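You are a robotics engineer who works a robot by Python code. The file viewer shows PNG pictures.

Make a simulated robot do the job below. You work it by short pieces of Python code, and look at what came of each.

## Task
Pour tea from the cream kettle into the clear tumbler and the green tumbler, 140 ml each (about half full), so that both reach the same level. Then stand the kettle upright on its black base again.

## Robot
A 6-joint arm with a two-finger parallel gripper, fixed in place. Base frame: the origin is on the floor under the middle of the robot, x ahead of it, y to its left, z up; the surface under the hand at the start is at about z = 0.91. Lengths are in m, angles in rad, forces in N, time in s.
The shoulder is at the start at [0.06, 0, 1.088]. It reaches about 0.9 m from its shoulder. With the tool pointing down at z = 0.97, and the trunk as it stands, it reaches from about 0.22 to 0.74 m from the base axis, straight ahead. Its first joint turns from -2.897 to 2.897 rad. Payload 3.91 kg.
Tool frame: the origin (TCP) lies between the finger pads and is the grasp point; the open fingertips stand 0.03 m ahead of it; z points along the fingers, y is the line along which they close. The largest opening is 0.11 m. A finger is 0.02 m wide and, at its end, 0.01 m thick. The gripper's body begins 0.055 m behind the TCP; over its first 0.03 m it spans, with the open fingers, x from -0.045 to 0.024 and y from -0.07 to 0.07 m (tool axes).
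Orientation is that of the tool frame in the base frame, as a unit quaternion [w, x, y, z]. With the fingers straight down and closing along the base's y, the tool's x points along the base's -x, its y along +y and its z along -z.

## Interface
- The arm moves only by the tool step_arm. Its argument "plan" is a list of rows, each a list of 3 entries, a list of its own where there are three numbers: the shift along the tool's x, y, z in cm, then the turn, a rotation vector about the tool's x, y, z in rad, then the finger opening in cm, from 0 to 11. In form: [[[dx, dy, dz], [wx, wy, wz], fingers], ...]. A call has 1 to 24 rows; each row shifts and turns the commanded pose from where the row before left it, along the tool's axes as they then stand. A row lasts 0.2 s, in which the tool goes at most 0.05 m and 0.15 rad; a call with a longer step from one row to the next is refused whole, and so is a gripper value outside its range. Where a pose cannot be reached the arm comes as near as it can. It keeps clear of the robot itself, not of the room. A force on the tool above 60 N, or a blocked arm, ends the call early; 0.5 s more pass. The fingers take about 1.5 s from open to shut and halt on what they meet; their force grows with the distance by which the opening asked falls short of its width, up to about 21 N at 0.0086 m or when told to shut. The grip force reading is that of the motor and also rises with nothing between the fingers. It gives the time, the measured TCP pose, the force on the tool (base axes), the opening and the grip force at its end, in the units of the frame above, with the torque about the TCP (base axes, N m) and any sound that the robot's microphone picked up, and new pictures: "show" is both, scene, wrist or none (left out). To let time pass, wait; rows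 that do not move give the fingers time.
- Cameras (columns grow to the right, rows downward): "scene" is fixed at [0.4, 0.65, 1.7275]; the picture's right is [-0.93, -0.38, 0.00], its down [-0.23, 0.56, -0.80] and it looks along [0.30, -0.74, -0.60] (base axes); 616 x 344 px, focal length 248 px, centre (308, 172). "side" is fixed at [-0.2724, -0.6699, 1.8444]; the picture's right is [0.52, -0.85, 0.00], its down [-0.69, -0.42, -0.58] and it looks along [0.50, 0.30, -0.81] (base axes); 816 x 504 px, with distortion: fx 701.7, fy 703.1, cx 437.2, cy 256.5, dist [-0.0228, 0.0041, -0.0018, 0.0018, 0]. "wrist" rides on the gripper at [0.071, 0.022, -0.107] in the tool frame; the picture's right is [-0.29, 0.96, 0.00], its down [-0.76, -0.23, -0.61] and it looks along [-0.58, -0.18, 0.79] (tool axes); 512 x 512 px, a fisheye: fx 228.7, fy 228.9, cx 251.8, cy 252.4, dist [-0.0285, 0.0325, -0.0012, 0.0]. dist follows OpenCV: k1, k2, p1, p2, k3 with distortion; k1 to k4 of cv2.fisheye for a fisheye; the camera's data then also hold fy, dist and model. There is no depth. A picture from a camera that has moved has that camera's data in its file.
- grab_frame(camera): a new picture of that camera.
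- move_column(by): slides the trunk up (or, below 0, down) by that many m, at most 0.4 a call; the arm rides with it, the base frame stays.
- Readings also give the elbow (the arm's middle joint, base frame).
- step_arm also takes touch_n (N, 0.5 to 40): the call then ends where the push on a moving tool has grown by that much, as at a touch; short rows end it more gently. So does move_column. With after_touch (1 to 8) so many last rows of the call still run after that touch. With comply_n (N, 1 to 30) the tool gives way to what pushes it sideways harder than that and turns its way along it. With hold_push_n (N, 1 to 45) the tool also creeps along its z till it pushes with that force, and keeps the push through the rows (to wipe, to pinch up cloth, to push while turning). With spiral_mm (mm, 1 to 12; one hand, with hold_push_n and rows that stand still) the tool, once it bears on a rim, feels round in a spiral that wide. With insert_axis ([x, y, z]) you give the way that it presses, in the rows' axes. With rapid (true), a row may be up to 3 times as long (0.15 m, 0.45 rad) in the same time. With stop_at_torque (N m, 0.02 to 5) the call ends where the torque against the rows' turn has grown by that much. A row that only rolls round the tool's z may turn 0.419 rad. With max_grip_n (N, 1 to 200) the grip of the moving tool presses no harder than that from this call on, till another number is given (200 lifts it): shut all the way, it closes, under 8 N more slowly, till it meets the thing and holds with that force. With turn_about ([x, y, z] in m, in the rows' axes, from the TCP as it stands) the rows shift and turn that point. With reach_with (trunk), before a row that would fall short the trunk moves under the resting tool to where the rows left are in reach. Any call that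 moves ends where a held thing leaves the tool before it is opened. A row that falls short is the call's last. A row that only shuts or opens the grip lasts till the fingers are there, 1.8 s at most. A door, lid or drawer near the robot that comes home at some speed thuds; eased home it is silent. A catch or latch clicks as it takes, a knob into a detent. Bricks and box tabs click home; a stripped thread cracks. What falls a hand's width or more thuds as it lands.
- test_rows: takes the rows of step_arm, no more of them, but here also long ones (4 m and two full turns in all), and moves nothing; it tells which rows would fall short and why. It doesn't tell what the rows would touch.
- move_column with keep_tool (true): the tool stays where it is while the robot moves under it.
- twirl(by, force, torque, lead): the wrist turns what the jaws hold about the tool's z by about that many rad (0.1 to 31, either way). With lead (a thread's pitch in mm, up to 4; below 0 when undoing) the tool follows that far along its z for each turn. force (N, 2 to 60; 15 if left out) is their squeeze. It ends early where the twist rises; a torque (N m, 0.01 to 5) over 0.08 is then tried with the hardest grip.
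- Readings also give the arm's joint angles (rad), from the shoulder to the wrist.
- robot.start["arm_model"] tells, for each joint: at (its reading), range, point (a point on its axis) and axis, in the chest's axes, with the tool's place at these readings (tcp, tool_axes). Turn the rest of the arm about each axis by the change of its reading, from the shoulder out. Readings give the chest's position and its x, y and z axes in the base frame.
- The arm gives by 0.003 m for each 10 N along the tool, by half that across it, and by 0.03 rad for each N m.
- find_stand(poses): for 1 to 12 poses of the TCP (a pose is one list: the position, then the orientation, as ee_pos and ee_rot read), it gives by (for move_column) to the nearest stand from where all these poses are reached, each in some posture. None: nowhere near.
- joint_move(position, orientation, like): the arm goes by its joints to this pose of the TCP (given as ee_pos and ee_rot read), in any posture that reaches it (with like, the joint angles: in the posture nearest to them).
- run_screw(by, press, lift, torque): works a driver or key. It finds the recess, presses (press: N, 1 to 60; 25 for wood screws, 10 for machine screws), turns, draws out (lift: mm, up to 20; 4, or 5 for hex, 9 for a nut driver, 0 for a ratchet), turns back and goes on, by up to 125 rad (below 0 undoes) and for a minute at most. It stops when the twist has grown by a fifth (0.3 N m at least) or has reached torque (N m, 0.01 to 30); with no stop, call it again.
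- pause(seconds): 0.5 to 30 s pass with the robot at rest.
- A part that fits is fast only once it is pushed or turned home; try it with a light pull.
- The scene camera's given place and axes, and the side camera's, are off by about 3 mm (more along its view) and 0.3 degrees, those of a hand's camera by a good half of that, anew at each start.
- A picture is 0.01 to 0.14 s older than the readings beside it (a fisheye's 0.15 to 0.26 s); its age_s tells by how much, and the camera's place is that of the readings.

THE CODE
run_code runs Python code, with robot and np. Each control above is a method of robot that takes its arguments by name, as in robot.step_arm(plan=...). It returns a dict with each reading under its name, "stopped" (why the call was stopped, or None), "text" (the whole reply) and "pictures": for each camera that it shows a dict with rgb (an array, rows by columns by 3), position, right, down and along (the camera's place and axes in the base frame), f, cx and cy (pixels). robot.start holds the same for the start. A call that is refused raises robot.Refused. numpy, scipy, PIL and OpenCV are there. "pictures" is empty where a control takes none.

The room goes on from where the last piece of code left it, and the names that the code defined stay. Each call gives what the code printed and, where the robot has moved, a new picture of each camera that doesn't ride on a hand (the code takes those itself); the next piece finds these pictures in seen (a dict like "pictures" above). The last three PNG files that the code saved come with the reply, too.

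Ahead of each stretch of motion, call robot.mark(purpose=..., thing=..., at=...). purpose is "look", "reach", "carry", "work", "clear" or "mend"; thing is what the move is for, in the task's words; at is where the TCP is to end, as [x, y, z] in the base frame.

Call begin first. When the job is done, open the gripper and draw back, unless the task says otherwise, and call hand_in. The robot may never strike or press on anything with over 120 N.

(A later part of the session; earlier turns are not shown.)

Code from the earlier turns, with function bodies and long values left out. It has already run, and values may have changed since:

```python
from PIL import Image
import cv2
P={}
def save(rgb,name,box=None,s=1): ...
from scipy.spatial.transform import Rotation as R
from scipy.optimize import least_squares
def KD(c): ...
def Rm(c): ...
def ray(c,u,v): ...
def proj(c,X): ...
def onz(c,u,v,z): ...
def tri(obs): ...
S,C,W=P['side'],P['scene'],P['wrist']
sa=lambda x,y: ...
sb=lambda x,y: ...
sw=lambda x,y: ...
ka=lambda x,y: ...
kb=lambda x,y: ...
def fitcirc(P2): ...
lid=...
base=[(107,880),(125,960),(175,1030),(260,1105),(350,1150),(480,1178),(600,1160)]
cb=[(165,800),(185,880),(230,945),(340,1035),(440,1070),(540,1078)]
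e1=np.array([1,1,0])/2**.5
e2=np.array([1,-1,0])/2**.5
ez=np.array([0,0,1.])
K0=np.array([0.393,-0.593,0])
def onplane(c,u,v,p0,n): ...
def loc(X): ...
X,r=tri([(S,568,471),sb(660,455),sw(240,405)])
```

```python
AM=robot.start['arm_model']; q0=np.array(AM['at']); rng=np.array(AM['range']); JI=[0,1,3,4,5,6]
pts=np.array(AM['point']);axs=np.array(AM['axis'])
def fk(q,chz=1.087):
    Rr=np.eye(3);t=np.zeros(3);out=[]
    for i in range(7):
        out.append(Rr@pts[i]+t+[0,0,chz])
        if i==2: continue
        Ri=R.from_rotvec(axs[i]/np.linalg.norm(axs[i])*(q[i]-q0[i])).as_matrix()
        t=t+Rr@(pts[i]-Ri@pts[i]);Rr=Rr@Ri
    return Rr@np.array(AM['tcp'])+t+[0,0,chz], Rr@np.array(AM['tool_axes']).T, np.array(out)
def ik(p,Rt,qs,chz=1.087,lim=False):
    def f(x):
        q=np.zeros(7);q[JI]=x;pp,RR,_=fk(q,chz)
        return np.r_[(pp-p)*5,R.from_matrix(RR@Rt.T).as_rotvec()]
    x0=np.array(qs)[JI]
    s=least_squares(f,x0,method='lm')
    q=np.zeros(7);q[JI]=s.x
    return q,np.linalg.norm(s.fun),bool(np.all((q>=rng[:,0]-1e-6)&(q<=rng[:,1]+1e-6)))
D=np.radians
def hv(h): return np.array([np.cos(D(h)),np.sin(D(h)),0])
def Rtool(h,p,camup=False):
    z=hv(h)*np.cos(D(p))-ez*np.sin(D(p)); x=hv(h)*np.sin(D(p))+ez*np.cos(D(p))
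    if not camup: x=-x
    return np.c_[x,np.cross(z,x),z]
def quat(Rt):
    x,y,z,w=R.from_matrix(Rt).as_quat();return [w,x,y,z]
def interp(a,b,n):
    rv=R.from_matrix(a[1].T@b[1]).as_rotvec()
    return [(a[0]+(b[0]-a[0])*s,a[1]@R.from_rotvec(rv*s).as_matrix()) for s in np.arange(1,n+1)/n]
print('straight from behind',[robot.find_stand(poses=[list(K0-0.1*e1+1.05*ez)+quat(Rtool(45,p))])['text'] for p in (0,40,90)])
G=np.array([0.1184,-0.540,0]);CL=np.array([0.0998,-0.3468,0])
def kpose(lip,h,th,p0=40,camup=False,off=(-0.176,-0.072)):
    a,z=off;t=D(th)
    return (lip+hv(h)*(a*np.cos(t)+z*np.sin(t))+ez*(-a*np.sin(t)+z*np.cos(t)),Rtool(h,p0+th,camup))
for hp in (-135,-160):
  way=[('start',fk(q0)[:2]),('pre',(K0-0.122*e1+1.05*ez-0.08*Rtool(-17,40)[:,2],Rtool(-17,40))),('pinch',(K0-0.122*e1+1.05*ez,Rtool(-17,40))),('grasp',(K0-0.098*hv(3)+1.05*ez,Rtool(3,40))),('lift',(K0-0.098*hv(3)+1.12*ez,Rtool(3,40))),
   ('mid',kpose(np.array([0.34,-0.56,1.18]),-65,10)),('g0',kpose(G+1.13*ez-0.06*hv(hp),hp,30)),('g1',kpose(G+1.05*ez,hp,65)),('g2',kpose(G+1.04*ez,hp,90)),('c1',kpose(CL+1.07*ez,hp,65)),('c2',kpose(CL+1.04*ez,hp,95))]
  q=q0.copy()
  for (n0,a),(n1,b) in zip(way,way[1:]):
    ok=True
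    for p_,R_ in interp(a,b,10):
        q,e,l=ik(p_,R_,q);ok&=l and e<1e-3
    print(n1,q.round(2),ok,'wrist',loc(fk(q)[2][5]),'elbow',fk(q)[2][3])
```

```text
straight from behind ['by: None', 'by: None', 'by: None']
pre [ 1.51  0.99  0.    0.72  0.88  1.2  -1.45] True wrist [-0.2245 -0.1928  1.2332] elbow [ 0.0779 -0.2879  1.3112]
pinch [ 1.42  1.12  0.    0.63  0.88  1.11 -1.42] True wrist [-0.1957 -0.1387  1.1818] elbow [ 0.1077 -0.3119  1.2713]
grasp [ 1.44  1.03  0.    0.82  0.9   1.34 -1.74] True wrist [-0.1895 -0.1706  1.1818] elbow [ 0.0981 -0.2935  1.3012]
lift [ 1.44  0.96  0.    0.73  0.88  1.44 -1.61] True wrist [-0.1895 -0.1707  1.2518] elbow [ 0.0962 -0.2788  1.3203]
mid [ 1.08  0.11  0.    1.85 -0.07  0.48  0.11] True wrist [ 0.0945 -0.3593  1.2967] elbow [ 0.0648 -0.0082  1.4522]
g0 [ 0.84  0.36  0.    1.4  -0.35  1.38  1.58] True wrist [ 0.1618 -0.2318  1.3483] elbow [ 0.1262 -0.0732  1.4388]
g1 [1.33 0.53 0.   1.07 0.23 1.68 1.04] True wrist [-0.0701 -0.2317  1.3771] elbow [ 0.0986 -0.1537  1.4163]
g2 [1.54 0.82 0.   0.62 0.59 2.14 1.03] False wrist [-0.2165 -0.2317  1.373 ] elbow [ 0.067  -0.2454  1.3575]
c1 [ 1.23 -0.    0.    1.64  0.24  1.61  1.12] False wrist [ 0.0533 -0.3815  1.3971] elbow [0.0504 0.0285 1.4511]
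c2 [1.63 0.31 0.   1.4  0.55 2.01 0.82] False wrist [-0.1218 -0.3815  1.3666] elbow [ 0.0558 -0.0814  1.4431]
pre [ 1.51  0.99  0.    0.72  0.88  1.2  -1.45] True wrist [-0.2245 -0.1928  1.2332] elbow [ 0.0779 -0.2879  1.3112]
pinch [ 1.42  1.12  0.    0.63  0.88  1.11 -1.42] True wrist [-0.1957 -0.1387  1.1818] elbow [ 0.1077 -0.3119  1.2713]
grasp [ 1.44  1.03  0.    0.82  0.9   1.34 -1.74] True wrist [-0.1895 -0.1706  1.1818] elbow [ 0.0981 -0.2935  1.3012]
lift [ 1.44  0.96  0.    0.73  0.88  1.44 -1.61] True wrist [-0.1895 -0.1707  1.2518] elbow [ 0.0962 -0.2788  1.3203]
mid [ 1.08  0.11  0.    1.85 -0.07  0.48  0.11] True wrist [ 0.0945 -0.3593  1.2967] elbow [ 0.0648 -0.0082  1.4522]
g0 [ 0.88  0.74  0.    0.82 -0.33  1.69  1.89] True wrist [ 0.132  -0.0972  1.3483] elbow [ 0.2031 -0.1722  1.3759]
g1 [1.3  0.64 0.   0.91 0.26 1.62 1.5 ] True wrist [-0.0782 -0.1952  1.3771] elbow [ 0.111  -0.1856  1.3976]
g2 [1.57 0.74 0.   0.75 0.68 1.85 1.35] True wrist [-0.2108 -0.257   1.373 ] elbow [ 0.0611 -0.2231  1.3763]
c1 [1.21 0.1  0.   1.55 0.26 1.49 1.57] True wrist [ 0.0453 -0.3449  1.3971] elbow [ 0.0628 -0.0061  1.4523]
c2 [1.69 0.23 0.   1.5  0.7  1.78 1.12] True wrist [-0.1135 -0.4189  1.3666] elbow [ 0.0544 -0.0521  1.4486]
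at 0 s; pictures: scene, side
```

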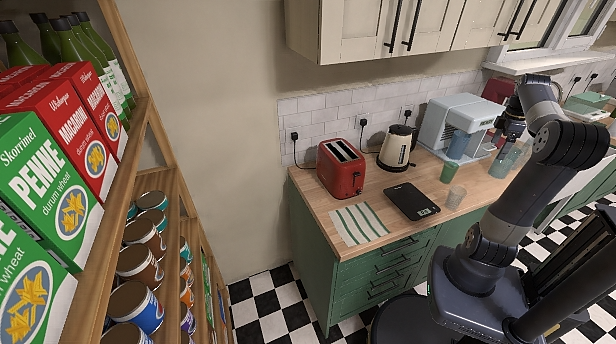

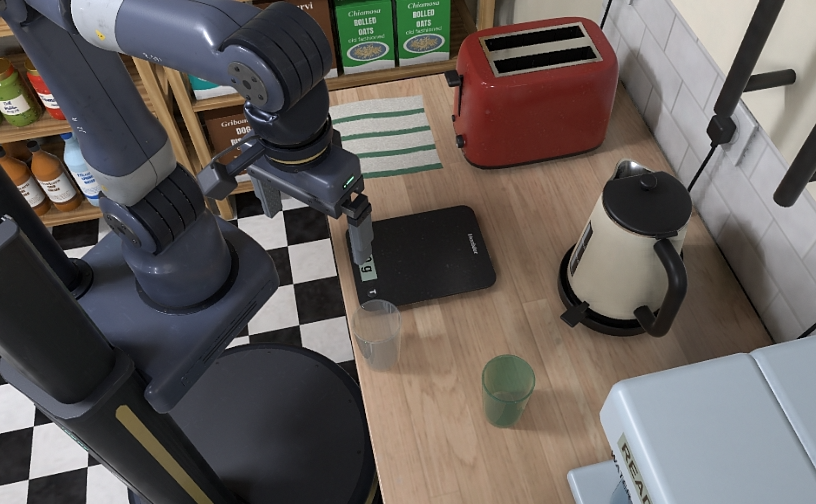

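```python
def pose(r):
    w,x,y,z=r['ee_rot'];return np.array(r['ee_pos']),R.from_quat([x,y,z,w]).as_matrix()
p0,R0=pose(robot.start)
wb=lambda x,y:(W,100+(x+.5)/4-.5,170+(y+.5)/4-.5)
ga=lambda x,y:(S,180+(x+.5)/6-.5,110+(y+.5)/6-.5)
T=lambda X:R0.T@(X-p0)
print('left pad',[T(onplane(*wb(*p),p0-0.055*R0[:,1],R0[:,1])) for p in [(308,240),(352,315),(175,540),(285,525),(325,400),(262,350)]])
print('right side',[T(onplane(*wb(*p),p0+0.01*R0[:,0],R0[:,0])) for p in [(924,72),(975,66),(1035,128),(1070,135),(1110,175),(1220,305),(1090,345)]])
print('side cam pad',[T(onplane(*ga(*p),p0+0.055*R0[:,1],R0[:,1])) for p in [(552,648),(610,600),(480,430),(600,490)]])
print('tip corner',T(tri([wb(924,72),ga(552,648)])[0]), 'screws',[T(tri([wb(*a),ga(*b)])[0]) for a,b in [((1128,420),(437,373)),((868,488),(535,423)),((266,597),(780,548)),((100,613),(885,598))]])
print(tri([wb(868,488),ga(535,423)]))
save(P['side']['rgb'],'a.png',(470,345,550,435),12)
save(P['side']['rgb'],'b.png',(338,290,418,380),12)
```

```text
left pad [array([ 0.0066, -0.055 ,  0.0294]), array([-0.012 , -0.055 ,  0.0303]), array([ 0.0065, -0.055 , -0.0412]), array([-0.0129, -0.055 , -0.022 ]), array([-0.0128, -0.055 ,  0.0065]), array([ 0.0054, -0.055 , -0.0013])]
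right side [array([0.01  , 0.0554, 0.0233]), array([0.01  , 0.0636, 0.0215]), array([ 0.01  ,  0.0641, -0.0016]), array([ 0.01  ,  0.0679, -0.0054]), array([ 0.01  ,  0.0683, -0.0168]), array([ 0.01  ,  0.0685, -0.0442]), array([ 0.01  ,  0.0526, -0.0448])]
side cam pad [array([0.0129, 0.055 , 0.0223]), array([-0.0029,  0.055 ,  0.0251]), array([ 0.0141,  0.055 , -0.0378]), array([-0.0075,  0.055 , -0.0011])]
tip corner [0.0116 0.0552 0.0224] screws [array([ 0.0276,  0.0437, -0.0706]), array([ 0.0257,  0.0256, -0.0683]), array([ 0.0236, -0.0223, -0.0658]), array([ 0.0232, -0.0426, -0.0654])]
(array([ 0.0294, -0.2953,  1.3377]), [array([-0.9, -1. ]), array([-0.1, -0.4])])
at 0 s; pictures: a.png, b.png
```

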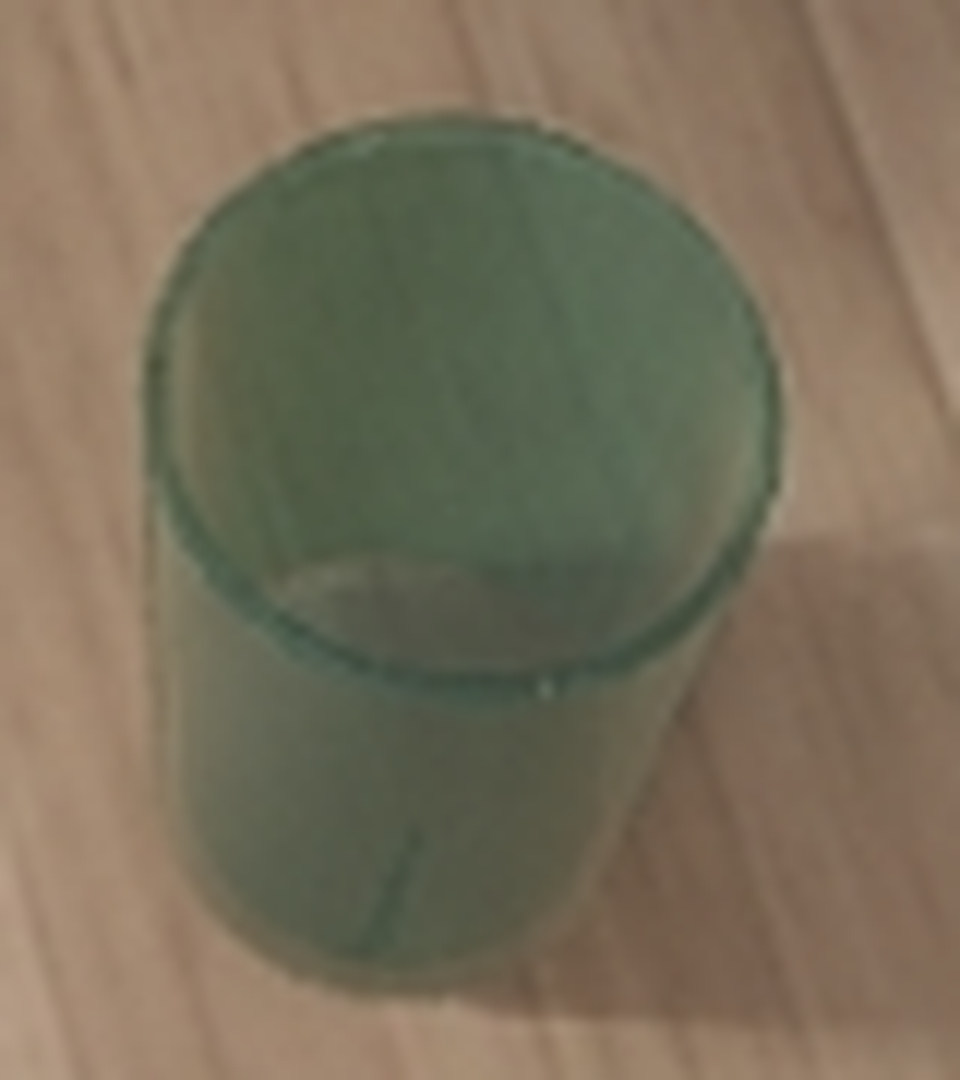

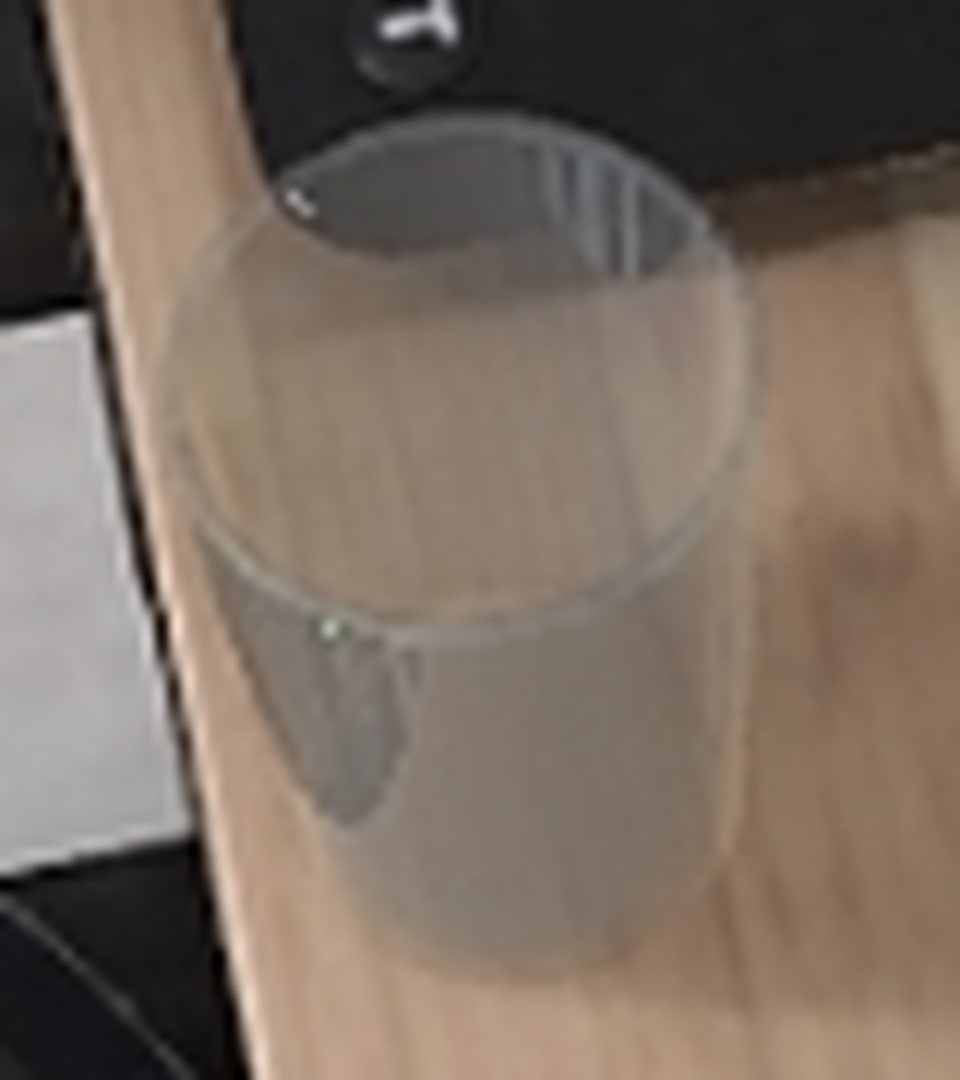

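```python
ta=lambda x,y,c=None:(c or S,470+(x+.5)/12-.5,345+(y+.5)/12-.5)
tb=lambda x,y,c=None:(c or S,338+(x+.5)/12-.5,290+(y+.5)/12-.5)
grim=[(141,400),(160,300),(215,208),(320,136),(440,111),(560,124),(670,188),(750,285),(785,410),(765,530),(700,630),(600,688),(480,707),(350,682),(240,615),(165,515)]
gbot=[(175,885),(220,942),(290,985),(380,1003),(460,990),(530,955),(585,895)]
crim=[(155,400),(175,305),(265,187),(360,130),(470,107),(590,123),(700,187),(755,270),(770,360),(745,470),(680,565),(580,625),(450,648),(320,625),(205,545)]
cbot=[(345,900),(400,955),(470,984),(530,990),(600,975),(670,935),(725,860)]
for nm,f,rim,bot,c0 in [('g',ta,grim,gbot,G),('c',tb,crim,cbot,CL)]:
  for zb in (0.91,0.914):
    def res(x):
        return [np.linalg.norm(onz(*f(*p),x[2])[:2]-x[:2])-x[3] for p in rim]+[np.linalg.norm(onz(*f(*p),zb)[:2]-x[:2])-x[4] for p in bot]
    s=least_squares(res,[c0[0],c0[1],1.015,.036,.028]);print(nm,zb,s.x,np.abs(s.fun).max())
from PIL import ImageDraw
def circ(c,r,z,n=72):
    t=np.linspace(0,2*np.pi,n+1);return np.c_[c[0]+r*np.cos(t),c[1]+r*np.sin(t),np.full(n+1,z)]
def over(cam,lines,name,box,s,dots=False):
    im=Image.fromarray(cam['rgb']).crop(box);im=im.resize((im.width*s,im.height*s),Image.LANCZOS);d=ImageDraw.Draw(im)
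    for L in lines:
        uv=(proj(cam,L)-box[:2]+.5)*s-.5
        if dots or len(uv)==1:
            for u,v in uv:d.ellipse((u-1.5,v-1.5,u+1.5,v+1.5),fill=(255,0,0))
        else:d.line([tuple(x) for x in uv],fill=(255,0,0),width=1)
    im.save(name)
HP=np.array([(-0.06,1.104),(-0.103,1.104),(-0.115,1.095),(-0.121,1.076),(-0.1226,1.037),(-0.1229,1.002),(-0.1196,0.98),(-0.0995,0.9654),(-0.075,0.96)])
def kettle(c,h):
    return [circ(c,0.0605,1.122),circ(c,0.08,0.943),np.array([c+a*hv(h)+z*ez for a,z in HP]),np.array([c+0.078*hv(h)+1.122*ez])]
L=kettle(K0,45)+[circ(K0,0.089,0.911),circ(G,.036,1.016),circ(G,.028,.912),circ(CL,.036,1.016),circ(CL,.028,.912)]
over(C,L,'a.png',(365,110,485,220),9,True);over(W,L,'b.png',(120,140,290,310),6,True)
```

```text
g 0.91 [ 0.1159 -0.54    1.0157  0.035   0.0262] 0.001489615671499793
g 0.914 [ 0.1142 -0.5405  1.0192  0.0349  0.0261] 0.0014832373972043164
c 0.91 [ 0.0987 -0.3461  1.0144  0.0353  0.0259] 0.000774904493273984
c 0.914 [ 0.0971 -0.3475  1.018   0.0352  0.0258] 0.0007715882029397519
at 0 s; pictures: a.png, b.png
```

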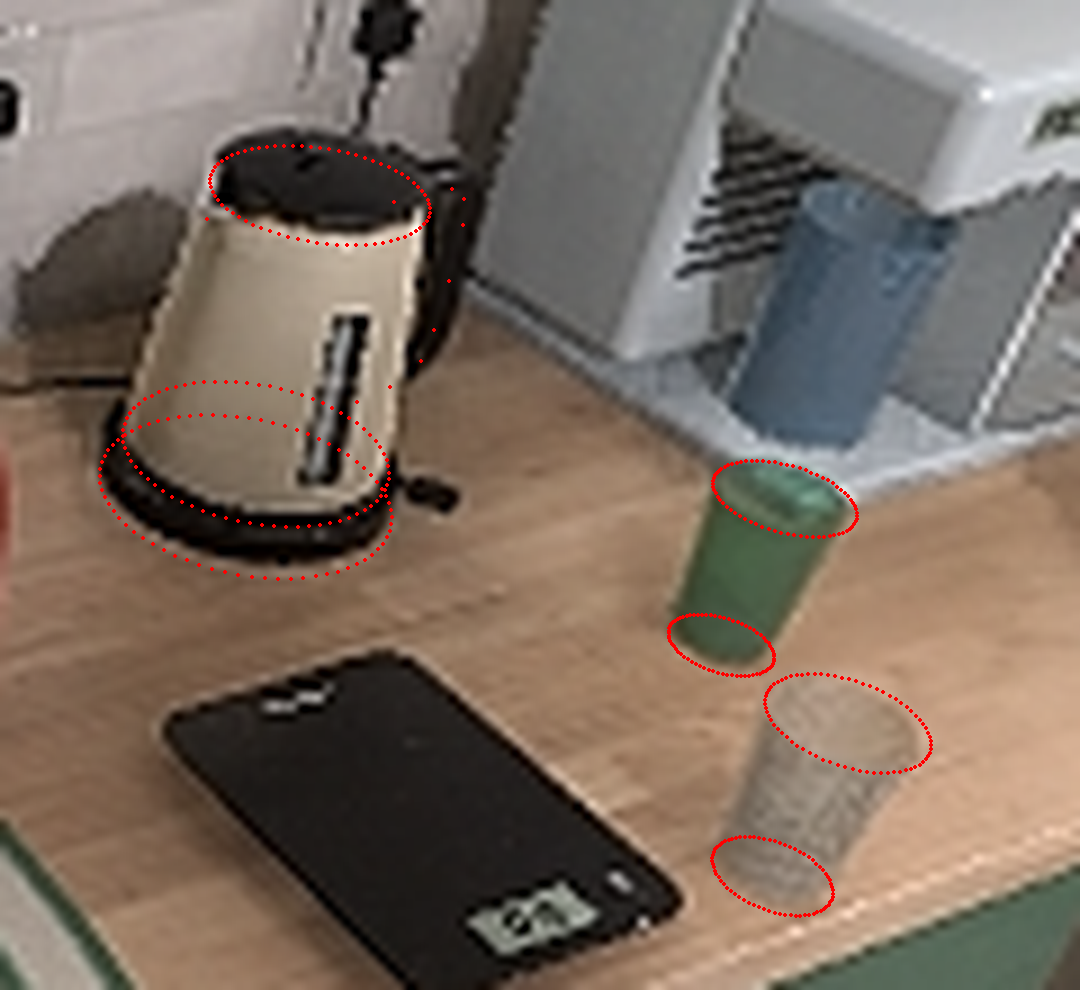

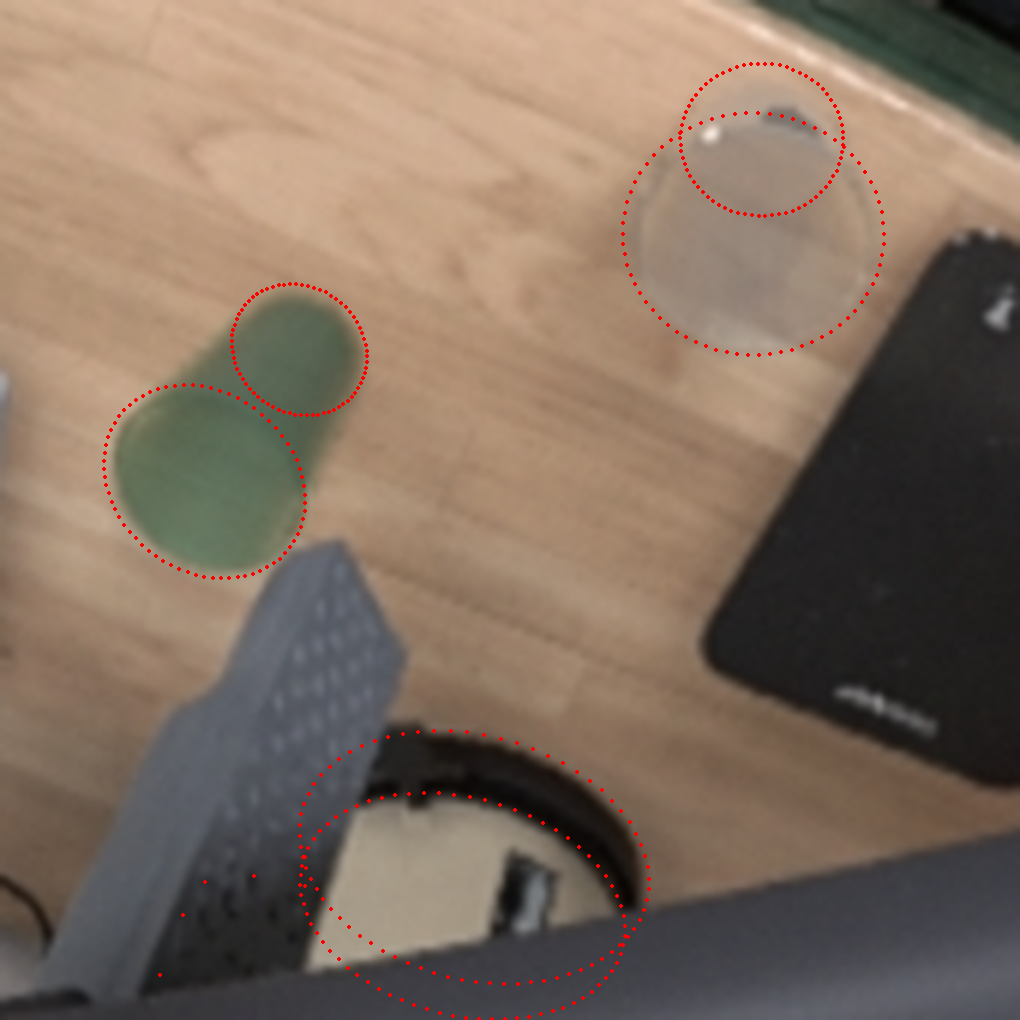

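```python
G=np.array([0.1165,-0.540,0]);CL=np.array([0.099,-0.3463,0]);ZR=1.015
def boxpts(lo,hi,st=0.008):
    g=[np.linspace(a,b,max(2,int((b-a)/st)+1)) for a,b in zip(lo,hi)]
    return np.array(np.meshgrid(*g)).reshape(3,-1).T
Rc=np.array([[-0.29,0.96,0],[-0.76,-0.23,-0.61],[-0.58,-0.18,0.79]])
CAM=boxpts([-.018,-.018,-.034],[.018,.018,0.002])@Rc+[0.071,0.022,-0.107]
def handpts(w):
    hw=max(0.058,w/2+0.016)
    return dict(f=np.r_[boxpts([-.01,w/2,-.055],[.01,w/2+.012,.03],.004),boxpts([-.01,-w/2-.012,-.055],[.01,-w/2,.03],.004)],palm=np.r_[boxpts([-.045,-hw,-.11],[.024,hw,-.055]),boxpts([-.035,-.035,-.2],[.035,.035,-.11],.012)],cam=CAM)
def dbox(X,lo,hi):
    Lc=np.c_[(X-K0)@e1,(X-K0)@e2,X[:,2]];d=np.maximum(np.array(lo)-Lc,Lc-np.array(hi))
    return np.linalg.norm(np.maximum(d,0),axis=1)+np.minimum(d.max(1),0)
def dcone(X,c,r0,r1,z0,z1):
    r=np.linalg.norm(X[:,:2]-c[:2],axis=1)-np.interp(X[:,2],[z0,z1],[r0,r1]);d=np.c_[r,np.maximum(z0-X[:,2],X[:,2]-z1)]
    return np.linalg.norm(np.maximum(d,0),axis=1)+np.minimum(d.max(1),0)
print('toaster',loc(onz(S,470,168,.91)),loc(onz(S,602,150,.91)),'scale',[loc(onz(*sa(*p),.933)) for p in [(420,225),(500,465),(90,545),(45,290)]])
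OBS=dict(machine=lambda X:dbox(X,[-.6,-.19,.9],[-.265,.2,1.215]),tray=lambda X:dbox(X,[-.6,-.21,.9],[-.262,.2,.955]),cup=lambda X:dbox(X,[-.7,-.19,1.5],[.55,.2,2.5]),green=lambda X:dcone(X,G,.027,.036,.91,ZR),clear=lambda X:dcone(X,CL,.027,.036,.91,ZR),
 toaster=lambda X:dbox(X,[.30,-.2,.9],[.5,.15,1.11]),scale=lambda X:dbox(X,[.03,-.41,.9],[.21,-.17,.936]),wall=lambda X:dbox(X,[-2,.18,0],[2,1,3]),counter=lambda X:X[:,2]-.912)
def clearance(path,w,q,extra={},held=None,chz=1.087):
    out={};ok=True;q=np.array(q);mx=0
    for p_,R_ in path:
        qn,e,l=ik(p_,R_,q,chz);ok&=l and e<1e-3;mx=max(mx,np.abs(qn-q).max());q=qn
        J=fk(q,chz)[2]
        parts={k:(v@R_.T+p_,0) for k,v in handpts(w).items()}
        parts['wrist']=(J[5:6],0.048);parts['fore']=(np.linspace(J[3],J[5],12),0.045)
        if held is not None: parts['kettle']=(held@R_.T+p_,0)
        for k,(X,r) in parts.items():
            for o,f in {**OBS,**extra}.items():
                out[k,o]=min(out.get((k,o),9),f(X).min()-r)
    print('ik ok',ok,'max dq',round(mx,2),'q',q.round(2),{k:round(float(v),3) for k,v in out.items() if v<0.04})
    return q
cmd=[p0.copy(),R0.copy()];last=robot.start
def mkrows(path,ws):
    p,Rr=cmd;rows=[]
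    ws=np.broadcast_to(ws,len(path))
    for (pn,Rn),w in zip(path,ws):
        rows.append([[float(x) for x in Rr.T@(pn-p)*100],[float(x) for x in R.from_matrix(Rr.T@Rn).as_rotvec()],float(w*100)]);p,Rr=pn,Rn
    return rows
def go(path,ws,quiet=False,**kw):
    global last
    r=robot.step_arm(plan=mkrows(path,ws),**kw);last=r
    if r['stopped']: cmd[:]=pose(r)
    else: cmd[:]=path[-1]
    pm,Rmm=pose(r)
    if not quiet: print(r['text'],'\n err mm',(pm-cmd[0])*1000,'rot',R.from_matrix(Rmm@cmd[1].T).as_rotvec())
    return r
def ease(n):
    t=np.arange(1,n+1)/n;return 0.3*t+0.7*(3*t*t-2*t**3)
def line(a,b,n):
    rv=R.from_matrix(a[1].T@b[1]).as_rotvec()
    return [(a[0]+(b[0]-a[0])*s,a[1]@R.from_rotvec(rv*s).as_matrix()) for s in ease(n)]
def kobs(c,h):
    hp=np.array([c+a*hv(h)+z*ez for a,z in HP]);hp=np.concatenate([np.linspace(a,b,10) for a,b in zip(hp,hp[1:])])
    return dict(body=lambda X:dcone(X,c,.0815,.0605,.93,1.13),handle=lambda X:np.linalg.norm(X[:,None]-hp[None],axis=2).min(1)-.011,switch=lambda X:np.linalg.norm(X-(c+0.11*hv(h+180+59)+.955*ez),axis=1)-.02)
BAR=K0-0.122*e1+1.05*ez
Rp=Rtool(-25,40)
pre=(BAR-0.085*Rp[:,2],Rp)
path=line(cmd,pre,12)
q=clearance(path,0.06,q0,kobs(K0,45))
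clearance(line(pre,(BAR,Rp),6),0.044,q,kobs(K0,45))
print(robot.test_rows(plan=mkrows(path,0.05))['text'])
```

```text
toaster [ 0.2995 -0.1558  0.91  ] [0.2854 0.0912 0.91  ] scale [array([ 0.199 , -0.1845,  0.933 ]), array([ 0.0341, -0.1863,  0.933 ]), array([ 0.0365, -0.4009,  0.933 ]), array([ 0.203 , -0.3968,  0.933 ])]
ik ok True max dq 0.1 q [ 1.49  0.9   0.    0.89  0.88  1.04 -1.4 ] {('f', 'handle'): 0.033, ('palm', 'machine'): 0.032, ('wrist', 'machine'): 0.025, ('fore', 'machine'): 0.028}
ik ok True max dq 0.04 q [ 1.4   1.06  0.    0.75  0.88  0.96 -1.36] {('f', 'body'): 0.011, ('f', 'handle'): 0.01, ('palm', 'machine'): 0.034, ('palm', 'body'): 0.017, ('palm', 'handle'): 0.014, ('wrist', 'machine'): 0.024, ('fore', 'machine'): 0.027}
every row is in reach
at 0 s; pictures: scene, side
```

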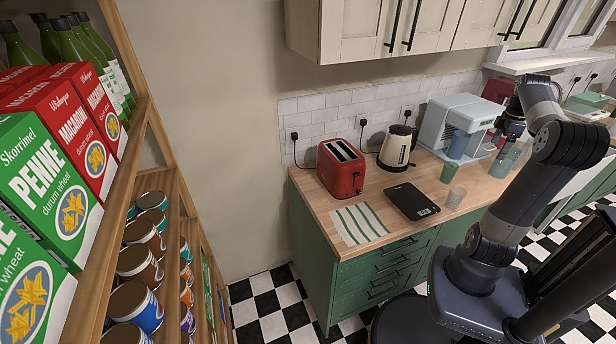

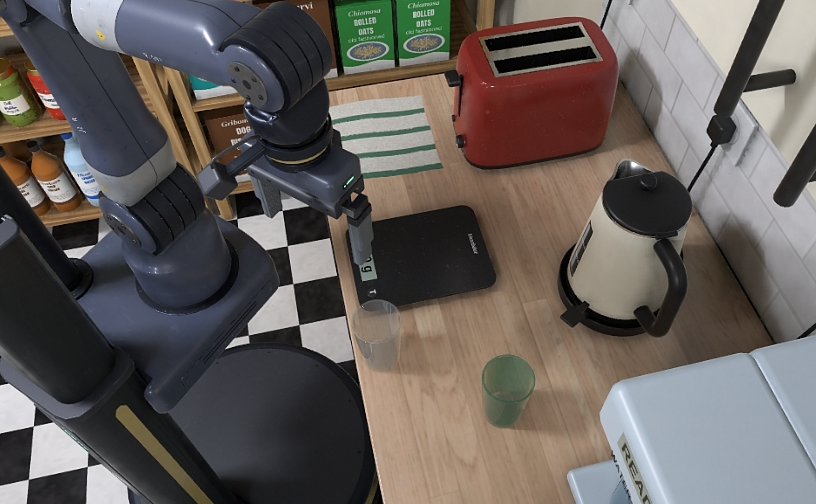

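```python
robot.mark(purpose='reach',thing='cream kettle handle',at=[float(x) for x in BAR])
r=go(path,np.linspace(0.104,0.044,12),show='wrist')
W1=r['pictures']['wrist']
over(W1,kettle(K0,45)+[circ(K0,0.089,0.911)],'a.png',(0,0,512,512),2,True)
print(r.keys())
```

```text
clock: 2.9
ee_pos: [0.2494, -0.6534, 1.1049]
ee_rot: [0.412, 0.195, 0.886, -0.089]
ft_force: [-0.4, 0.1, -0.4]
wrist_torque: [-0.01, 0.03, 0.02]
grip_width: 0.0436
finger_force: 0.0
joint angles: [1.491, 0.899, 0.0, 0.881, 0.881, 1.047, -1.398]
elbow: [0.0823, -0.2659, 1.3397]
joints allow a turn about the tool's z of: [4.363, -1.571]
trunk travel left (down, up): [-0.528, 0.062]
chest position: [0.0007, -0.0024, 1.0868]
chest axes: [[1.0, 0.0, 0.0001], [0.0, 1.0, 0.001], [-0.0001, -0.001, 1.0]] 
 err mm [ 1.6802 -1.6512  0.2631] rot [0.0039 0.0013 0.0044]
dict_keys(['stopped', 'text', 'clock', 'ee_pos', 'ee_rot', 'ft_force', 'wrist_torque', 'grip_width', 'finger_force', 'joint angles', 'elbow', "joints allow a turn about the tool's z of", 'trunk travel left (down, up)', 'chest position', 'chest axes', 'pictures'])
at 3 s; pictures: scene, side, a.png
```

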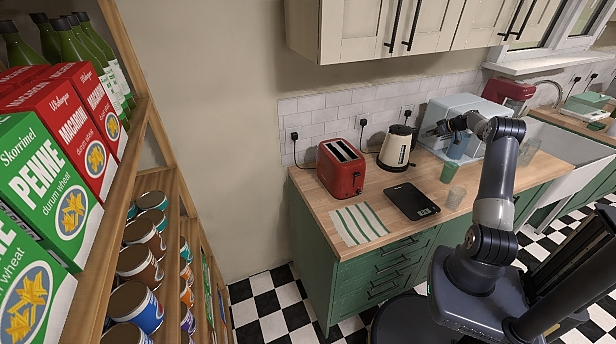

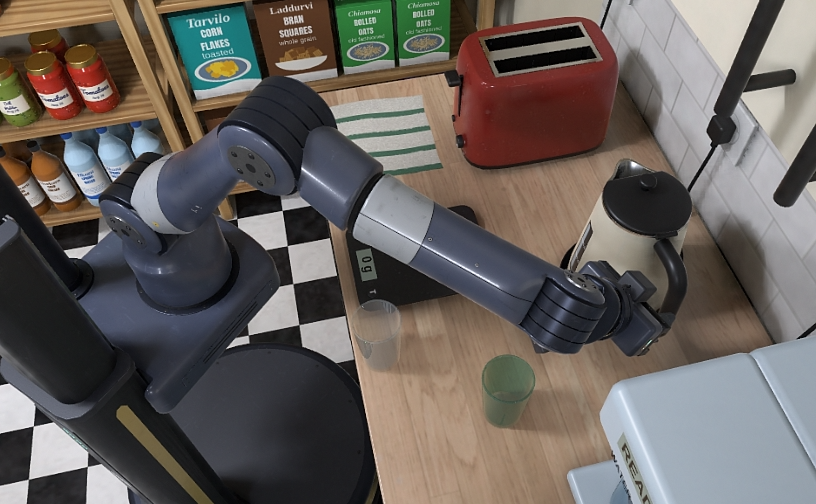

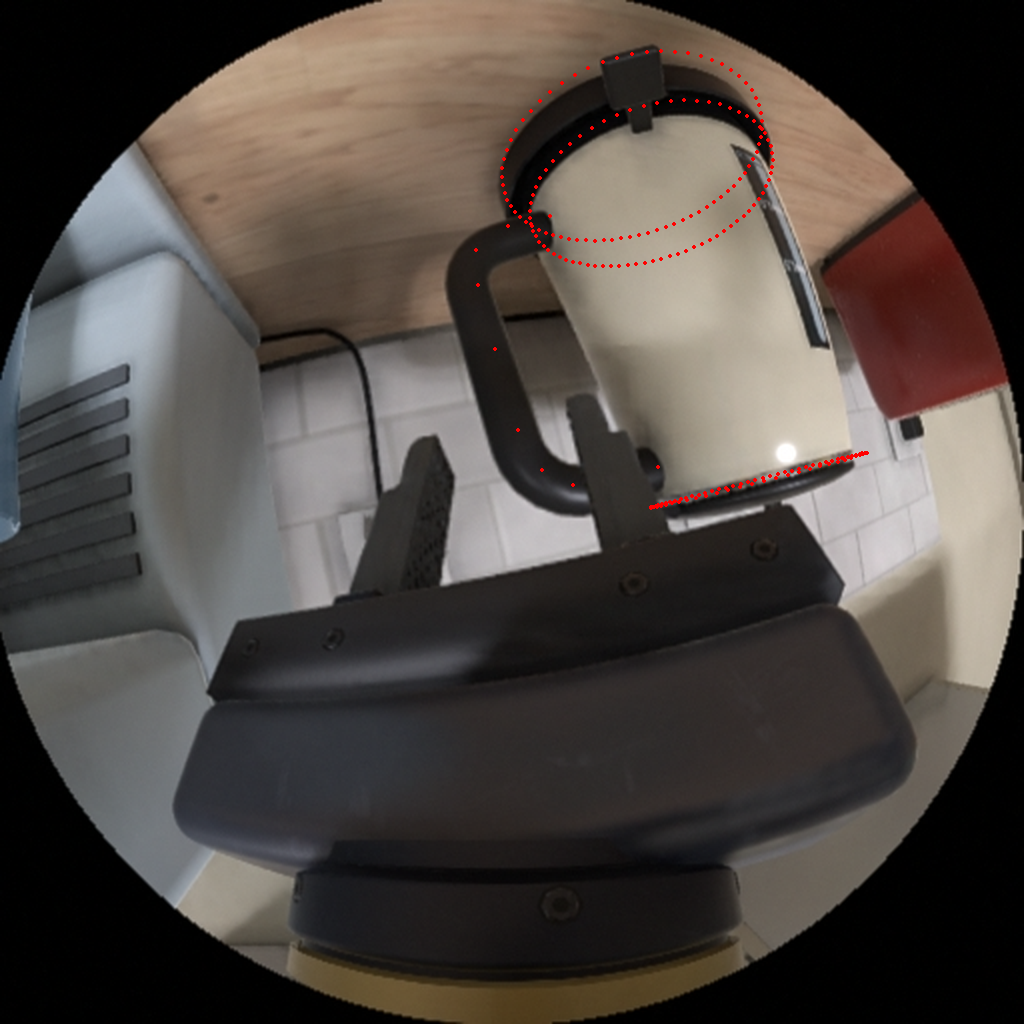

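```python
W1=robot.grab_frame(camera='wrist')['pictures']['wrist']
def gam(rgb,g=0.6): return (255*(rgb/255.)**g).astype(np.uint8)
save(gam(W1['rgb']),'a.png',(200,10,450,270),5)
print({k:v for k,v in W1.items() if k!='rgb'})
```

```text
{'position': array([ 0.1432, -0.5799,  1.1186]), 'right': array([0.5699, 0.7906, 0.2239]), 'down': array([-0.0766, -0.2202,  0.9724]), 'along': array([ 0.8181, -0.5713, -0.0649]), 'f': 228.7, 'cx': 251.8, 'cy': 252.4, 'fy': 228.9, 'dist': array([-0.0285,  0.0325, -0.0012,  0.    ]), 'model': 'fisheye', 'age_s': 0.239}
at 3 s; pictures: a.png
```

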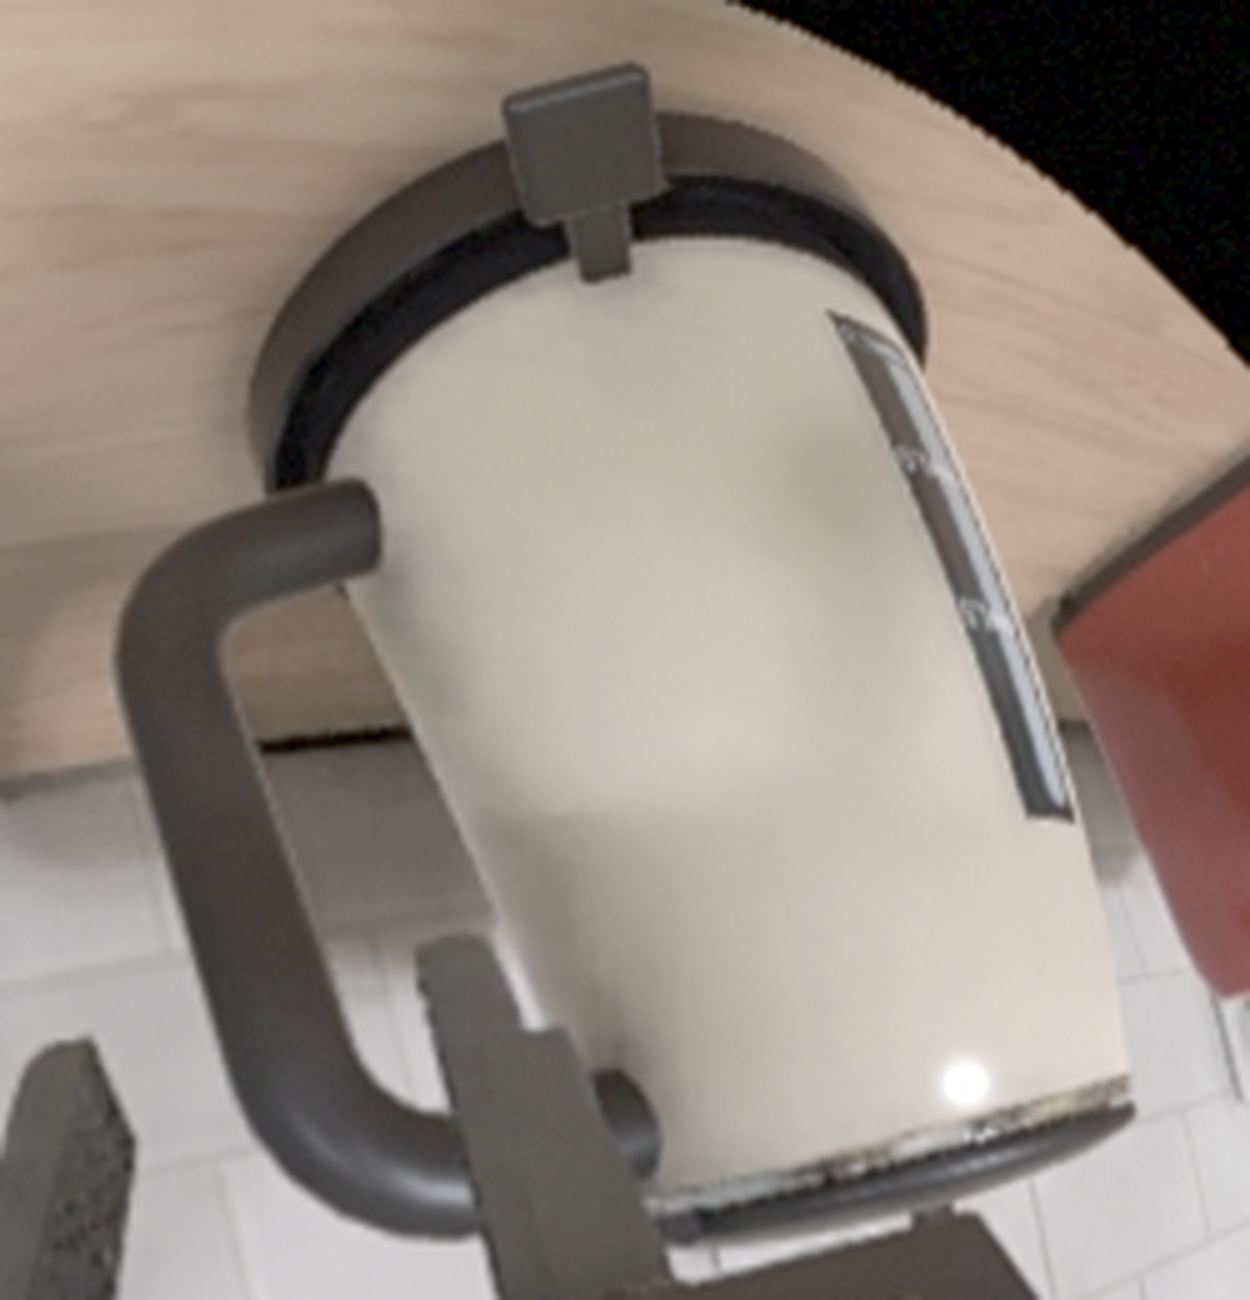

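```python
wa=lambda x,y:(W1,200+(x+.5)/5-.5,10+(y+.5)/5-.5)
for nm,a,b in [('sw1',(510,108),(195,1113)),('sw2',(640,72),(122,1055)),('gauge bot',(828,312),(196,818)),('gauge top',(1028,818),(318,547)),('stem',(585,282),(295,988))]:
    X,rr=tri([wa(*a),ka(*b)]);print(nm,X,loc(X),rr)
wcb=[(328,470),(360,405),(420,345),(490,295),(560,262),(650,238),(740,238),(810,255),(860,285),(895,330)]
wbase=[(248,410),(265,345),(310,275),(380,205),(450,160),(670,112),(750,125),(810,160),(850,200)]
for nm,a,b,z0 in [('cream',wcb,cb,.945),('base',wbase,base,.91)]:
    def res(x):
        return [np.linalg.norm(onz(*wa(*p),x[2])[:2]-x[:2])-x[3] for p in a]+[np.linalg.norm(onz(*ka(*p),x[2])[:2]-x[:2])-x[3] for p in b]
    s=least_squares(res,[K0[0],K0[1],z0,.08]);print(nm,s.x,(s.fun*1000).round(1))
# body silhouette + handle
def axdist(o,c):
    d=ray(*o);p=o[0]['position'];t=((c[:2]-p[:2])@d[:2])/(d[:2]@d[:2]);X=p+t*d
    return round(float(np.linalg.norm(X[:2]-c[:2])),4),round(float(X[2]),3)
print([axdist(wa(*p),K0) for p in [(345,590),(410,735),(490,895),(560,1015)]],[axdist(wa(*p),K0) for p in [(935,400),(1020,610),(1085,830),(1125,1050)]])
for a,b in [((118,690),(228,670)),((160,860),(275,820)),((210,1040),(330,990)),((280,1170),(372,1080)),((430,1238),(440,1112)),((200,525),(245,612))]:
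    A=loc(onplane(*wa(*a),K0,e2));B=loc(onplane(*wa(*b),K0,e2));print((A+B)/2,np.linalg.norm(A-B))
```

```text
sw1 [ 0.243  -0.5766  0.9932] [-0.0945 -0.1177  0.9932] [array([3.4, 0.3]), array([0.7, 1.3])]
sw2 [ 0.2602 -0.5554  0.9757] [-0.0673 -0.1205  0.9757] [array([ 5.5, -2.2]), array([2.5, 1.4])]
gauge bot [ 0.3368 -0.5399  0.9692] [-0.0022 -0.0773  0.9692] [array([ 3.3, -1.5]), array([2.3, 0.9])]
gauge top [ 0.3481 -0.5473  1.0727] [ 0.0005 -0.0641  1.0727] [array([ 3.3, -0.9]), array([2.2, 0.8])]
stem [ 0.3005 -0.5807  0.9719] [-0.0567 -0.074   0.9719] [array([ 2.9, -0.1]), array([1.1, 1.3])]
cream [ 0.3676 -0.5955  0.9657  0.0698] [ 0.6  0.7 -0.1  0.2  0.4  0.6 -0.3 -1.  -1.9 -2.7  4.5  2.1 -0.5 -1.2 -1.2 -0.1]
base [ 0.3505 -0.5958  0.9565  0.0758] [-1.8 -1.  -0.7  0.4  1.   0.4 -0.3 -2.6 -4.5  4.4  3.3  0.2 -1.1 -1.1  0.8  2.4]
[(0.0821, 0.965), (0.0781, 1.007), (0.0715, 1.048), (0.064, 1.077)] [(0.0697, 0.971), (0.0644, 1.023), (0.0592, 1.071), (0.0535, 1.114)]
[-0.1278 -0.      1.0048] 0.02144301442281104
[-0.1267 -0.      1.0397] 0.02245963354122162
[-0.1249 -0.      1.0734] 0.023027940613994394
[-0.1199  0.      1.0939] 0.022680347361095372
[-0.1032 -0.      1.1061] 0.022028690139282114
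[-0.1127  0.      0.9787] 0.024320753803230743
at 3 s; pictures: none, as the robot has not moved
```

```python
K1=np.array([0.394,-0.598,0]);OFF=np.array([0.0017,-0.0018,0])
BAR=K1-0.122*e1+1.05*ez
pin=(BAR-OFF,Rp)
r=go(line(cmd,pin,6),0.044)
W2=robot.grab_frame(camera='wrist')['pictures']['wrist']
over(dict(W2,rgb=gam(W2['rgb'])),kettle(K1,45)+[circ(K1,0.089,0.917)],'a.png',(0,0,512,512),2,True)
```

```text
clock: 5.2
ee_pos: [0.3074, -0.6823, 1.0511]
ee_rot: [0.413, 0.195, 0.885, -0.09]
ft_force: [0.9, 0.1, 0.5]
wrist_torque: [0.01, -0.02, 0.01]
grip_width: 0.0436
finger_force: 0.1
joint angles: [1.401, 1.065, 0.0, 0.738, 0.878, 0.963, -1.354]
elbow: [0.1115, -0.2979, 1.2913]
joints allow a turn about the tool's z of: [4.363, -1.571]
trunk travel left (down, up): [-0.528, 0.062]
chest position: [0.0008, -0.0025, 1.0868]
chest axes: [[1.0, 0.0, 0.0], [0.0, 1.0, 0.0011], [0.0, -0.0011, 1.0]] 
 err mm [1.367 0.167 1.1  ] rot [ 0.0015 -0.0009  0.0034]
at 5 s; pictures: scene, side, a.png
```

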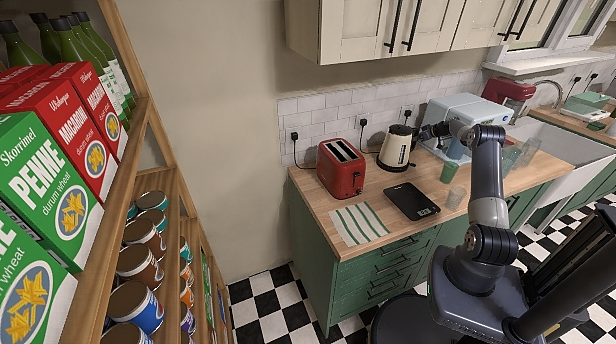

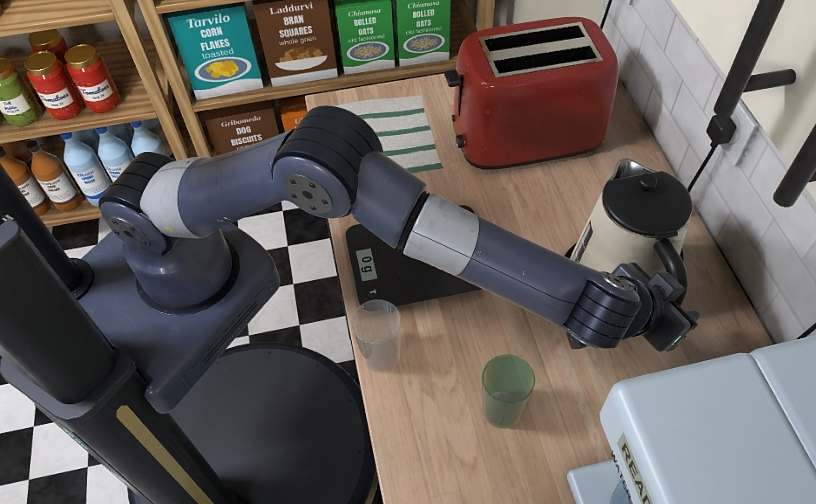

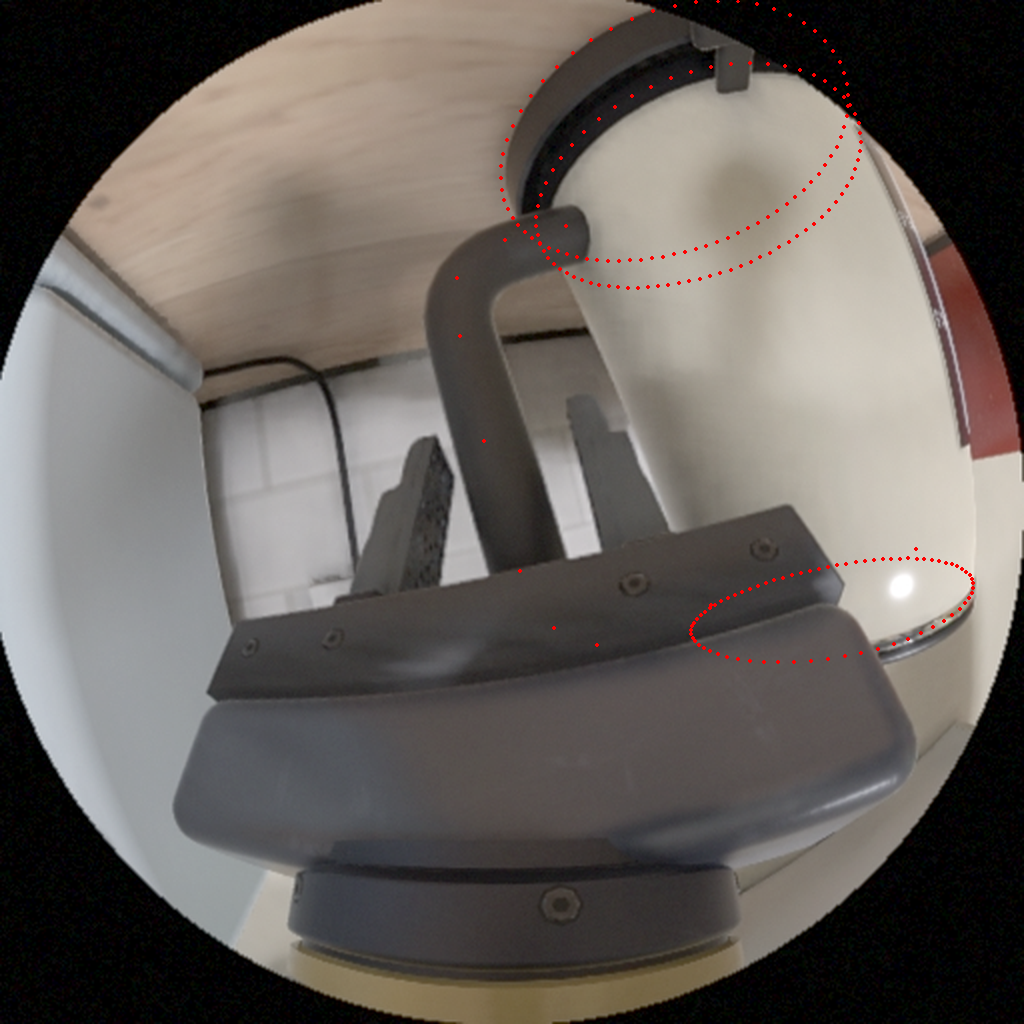

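```python
from scipy.ndimage import map_coordinates, gaussian_filter
def edge(cam,uv,n,half=6,sign=0):
    g=gaussian_filter(gam(cam['rgb']).astype(float).mean(2),0.6)
    t=np.arange(-half,half+.01,.1);n=np.array(n)/np.linalg.norm(n)
    v=map_coordinates(g,[uv[1]+t*n[1],uv[0]+t*n[0]],order=3);d=np.gradient(v)
    d=np.abs(d) if sign==0 else d*sign
    i=d.argmax();return np.array(uv)+t[i]*n,d[i]*10
def refine(cam,P2,sign=0,half=3):
    P2=np.array(P2,float);tg=np.gradient(P2,axis=0)
    return [edge(cam,p,(-t[1],t[0]),half,sign)[0] for p,t in zip(P2,tg)]
c1=refine(W1,[wa(*p)[1:] for p in wcb])
h2=lambda L:[((x+.5)/2-.5,(y+.5)/2-.5) for x,y in L]
c2=refine(W2,h2([(556,195),(570,168),(600,135),(635,108),(670,90),(700,79),(770,72),(790,75)]))
def res(x): return [np.linalg.norm(onz(c,*p,x[2])[:2]-x[:2])-x[3] for c,L in ((W1,c1),(W2,c2)) for p in L]
s=least_squares(res,[K1[0],K1[1],.945,.08]);print(s.x,(s.fun*1000).round(1))
l1=refine(W1,[wa(*p)[1:] for p in [(355,615),(380,670),(405,725)]]);r1=refine(W1,[wa(*p)[1:] for p in [(1085,830),(1105,940),(1125,1050)]])
l2=refine(W2,h2([(570,282),(580,305),(595,340),(606,366)]));r2=refine(W2,h2([(955,340),(963,390),(970,440)]))
for c in (K1,s.x): print([[axdist((cam,*p),c) for p in L] for cam,L in ((W1,l1),(W1,r1),(W2,l2),(W2,r2))])
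print(tri([wa(1028,818),(W2,*h2([(961,446)])[0])]),tri([wa(585,282),(W2,*h2([(720,93)])[0])]))
bl=refine(W2,h2([(432,365),(445,420),(475,530)]));br=refine(W2,h2([(505,355),(530,440),(555,530)]))
print([axdist((W2,*p),BAR) for p in bl],[axdist((W2,*p),BAR) for p in br])
```

```text
[ 0.3741 -0.5972  0.9601  0.0711] [ 0.3  0.4  0.   0.1  0.1 -0.   0.1  0.1  0.1 -0.2 -0.4 -0.3 -0.1 -0.1  0.  -0.  -0.2 -0.1]
[[(0.0769, 0.97), (0.075, 0.987), (0.0733, 1.002)], [(0.0641, 1.07), (0.0618, 1.092), (0.0587, 1.114)], [(0.074, 0.967), (0.0725, 0.979), (0.0707, 0.996), (0.0695, 1.008)], [(0.0714, 1.039), (0.0682, 1.056), (0.0674, 1.072)]]
[[(0.0703, 0.982), (0.0685, 0.997), (0.0669, 1.011)], [(0.0596, 1.074), (0.0575, 1.094), (0.0547, 1.114)], [(0.0682, 0.977), (0.0669, 0.988), (0.0652, 1.003), (0.0642, 1.014)], [(0.0623, 1.042), (0.0594, 1.057), (0.0587, 1.072)]]
(array([ 0.3438, -0.5505,  1.0729]), [array([ 0.4, -0.9]), array([-0.8,  1.3])]) (array([ 0.3051, -0.5831,  0.9662]), [array([ 0., -0.]), array([-0.,  0.])])
[(0.011, 1.01), (0.0101, 1.028), (0.0085, 1.062)] [(0.0102, 1.012), (0.0123, 1.04), (0.0145, 1.067)]
at 5 s; pictures: none, as the robot has not moved
```

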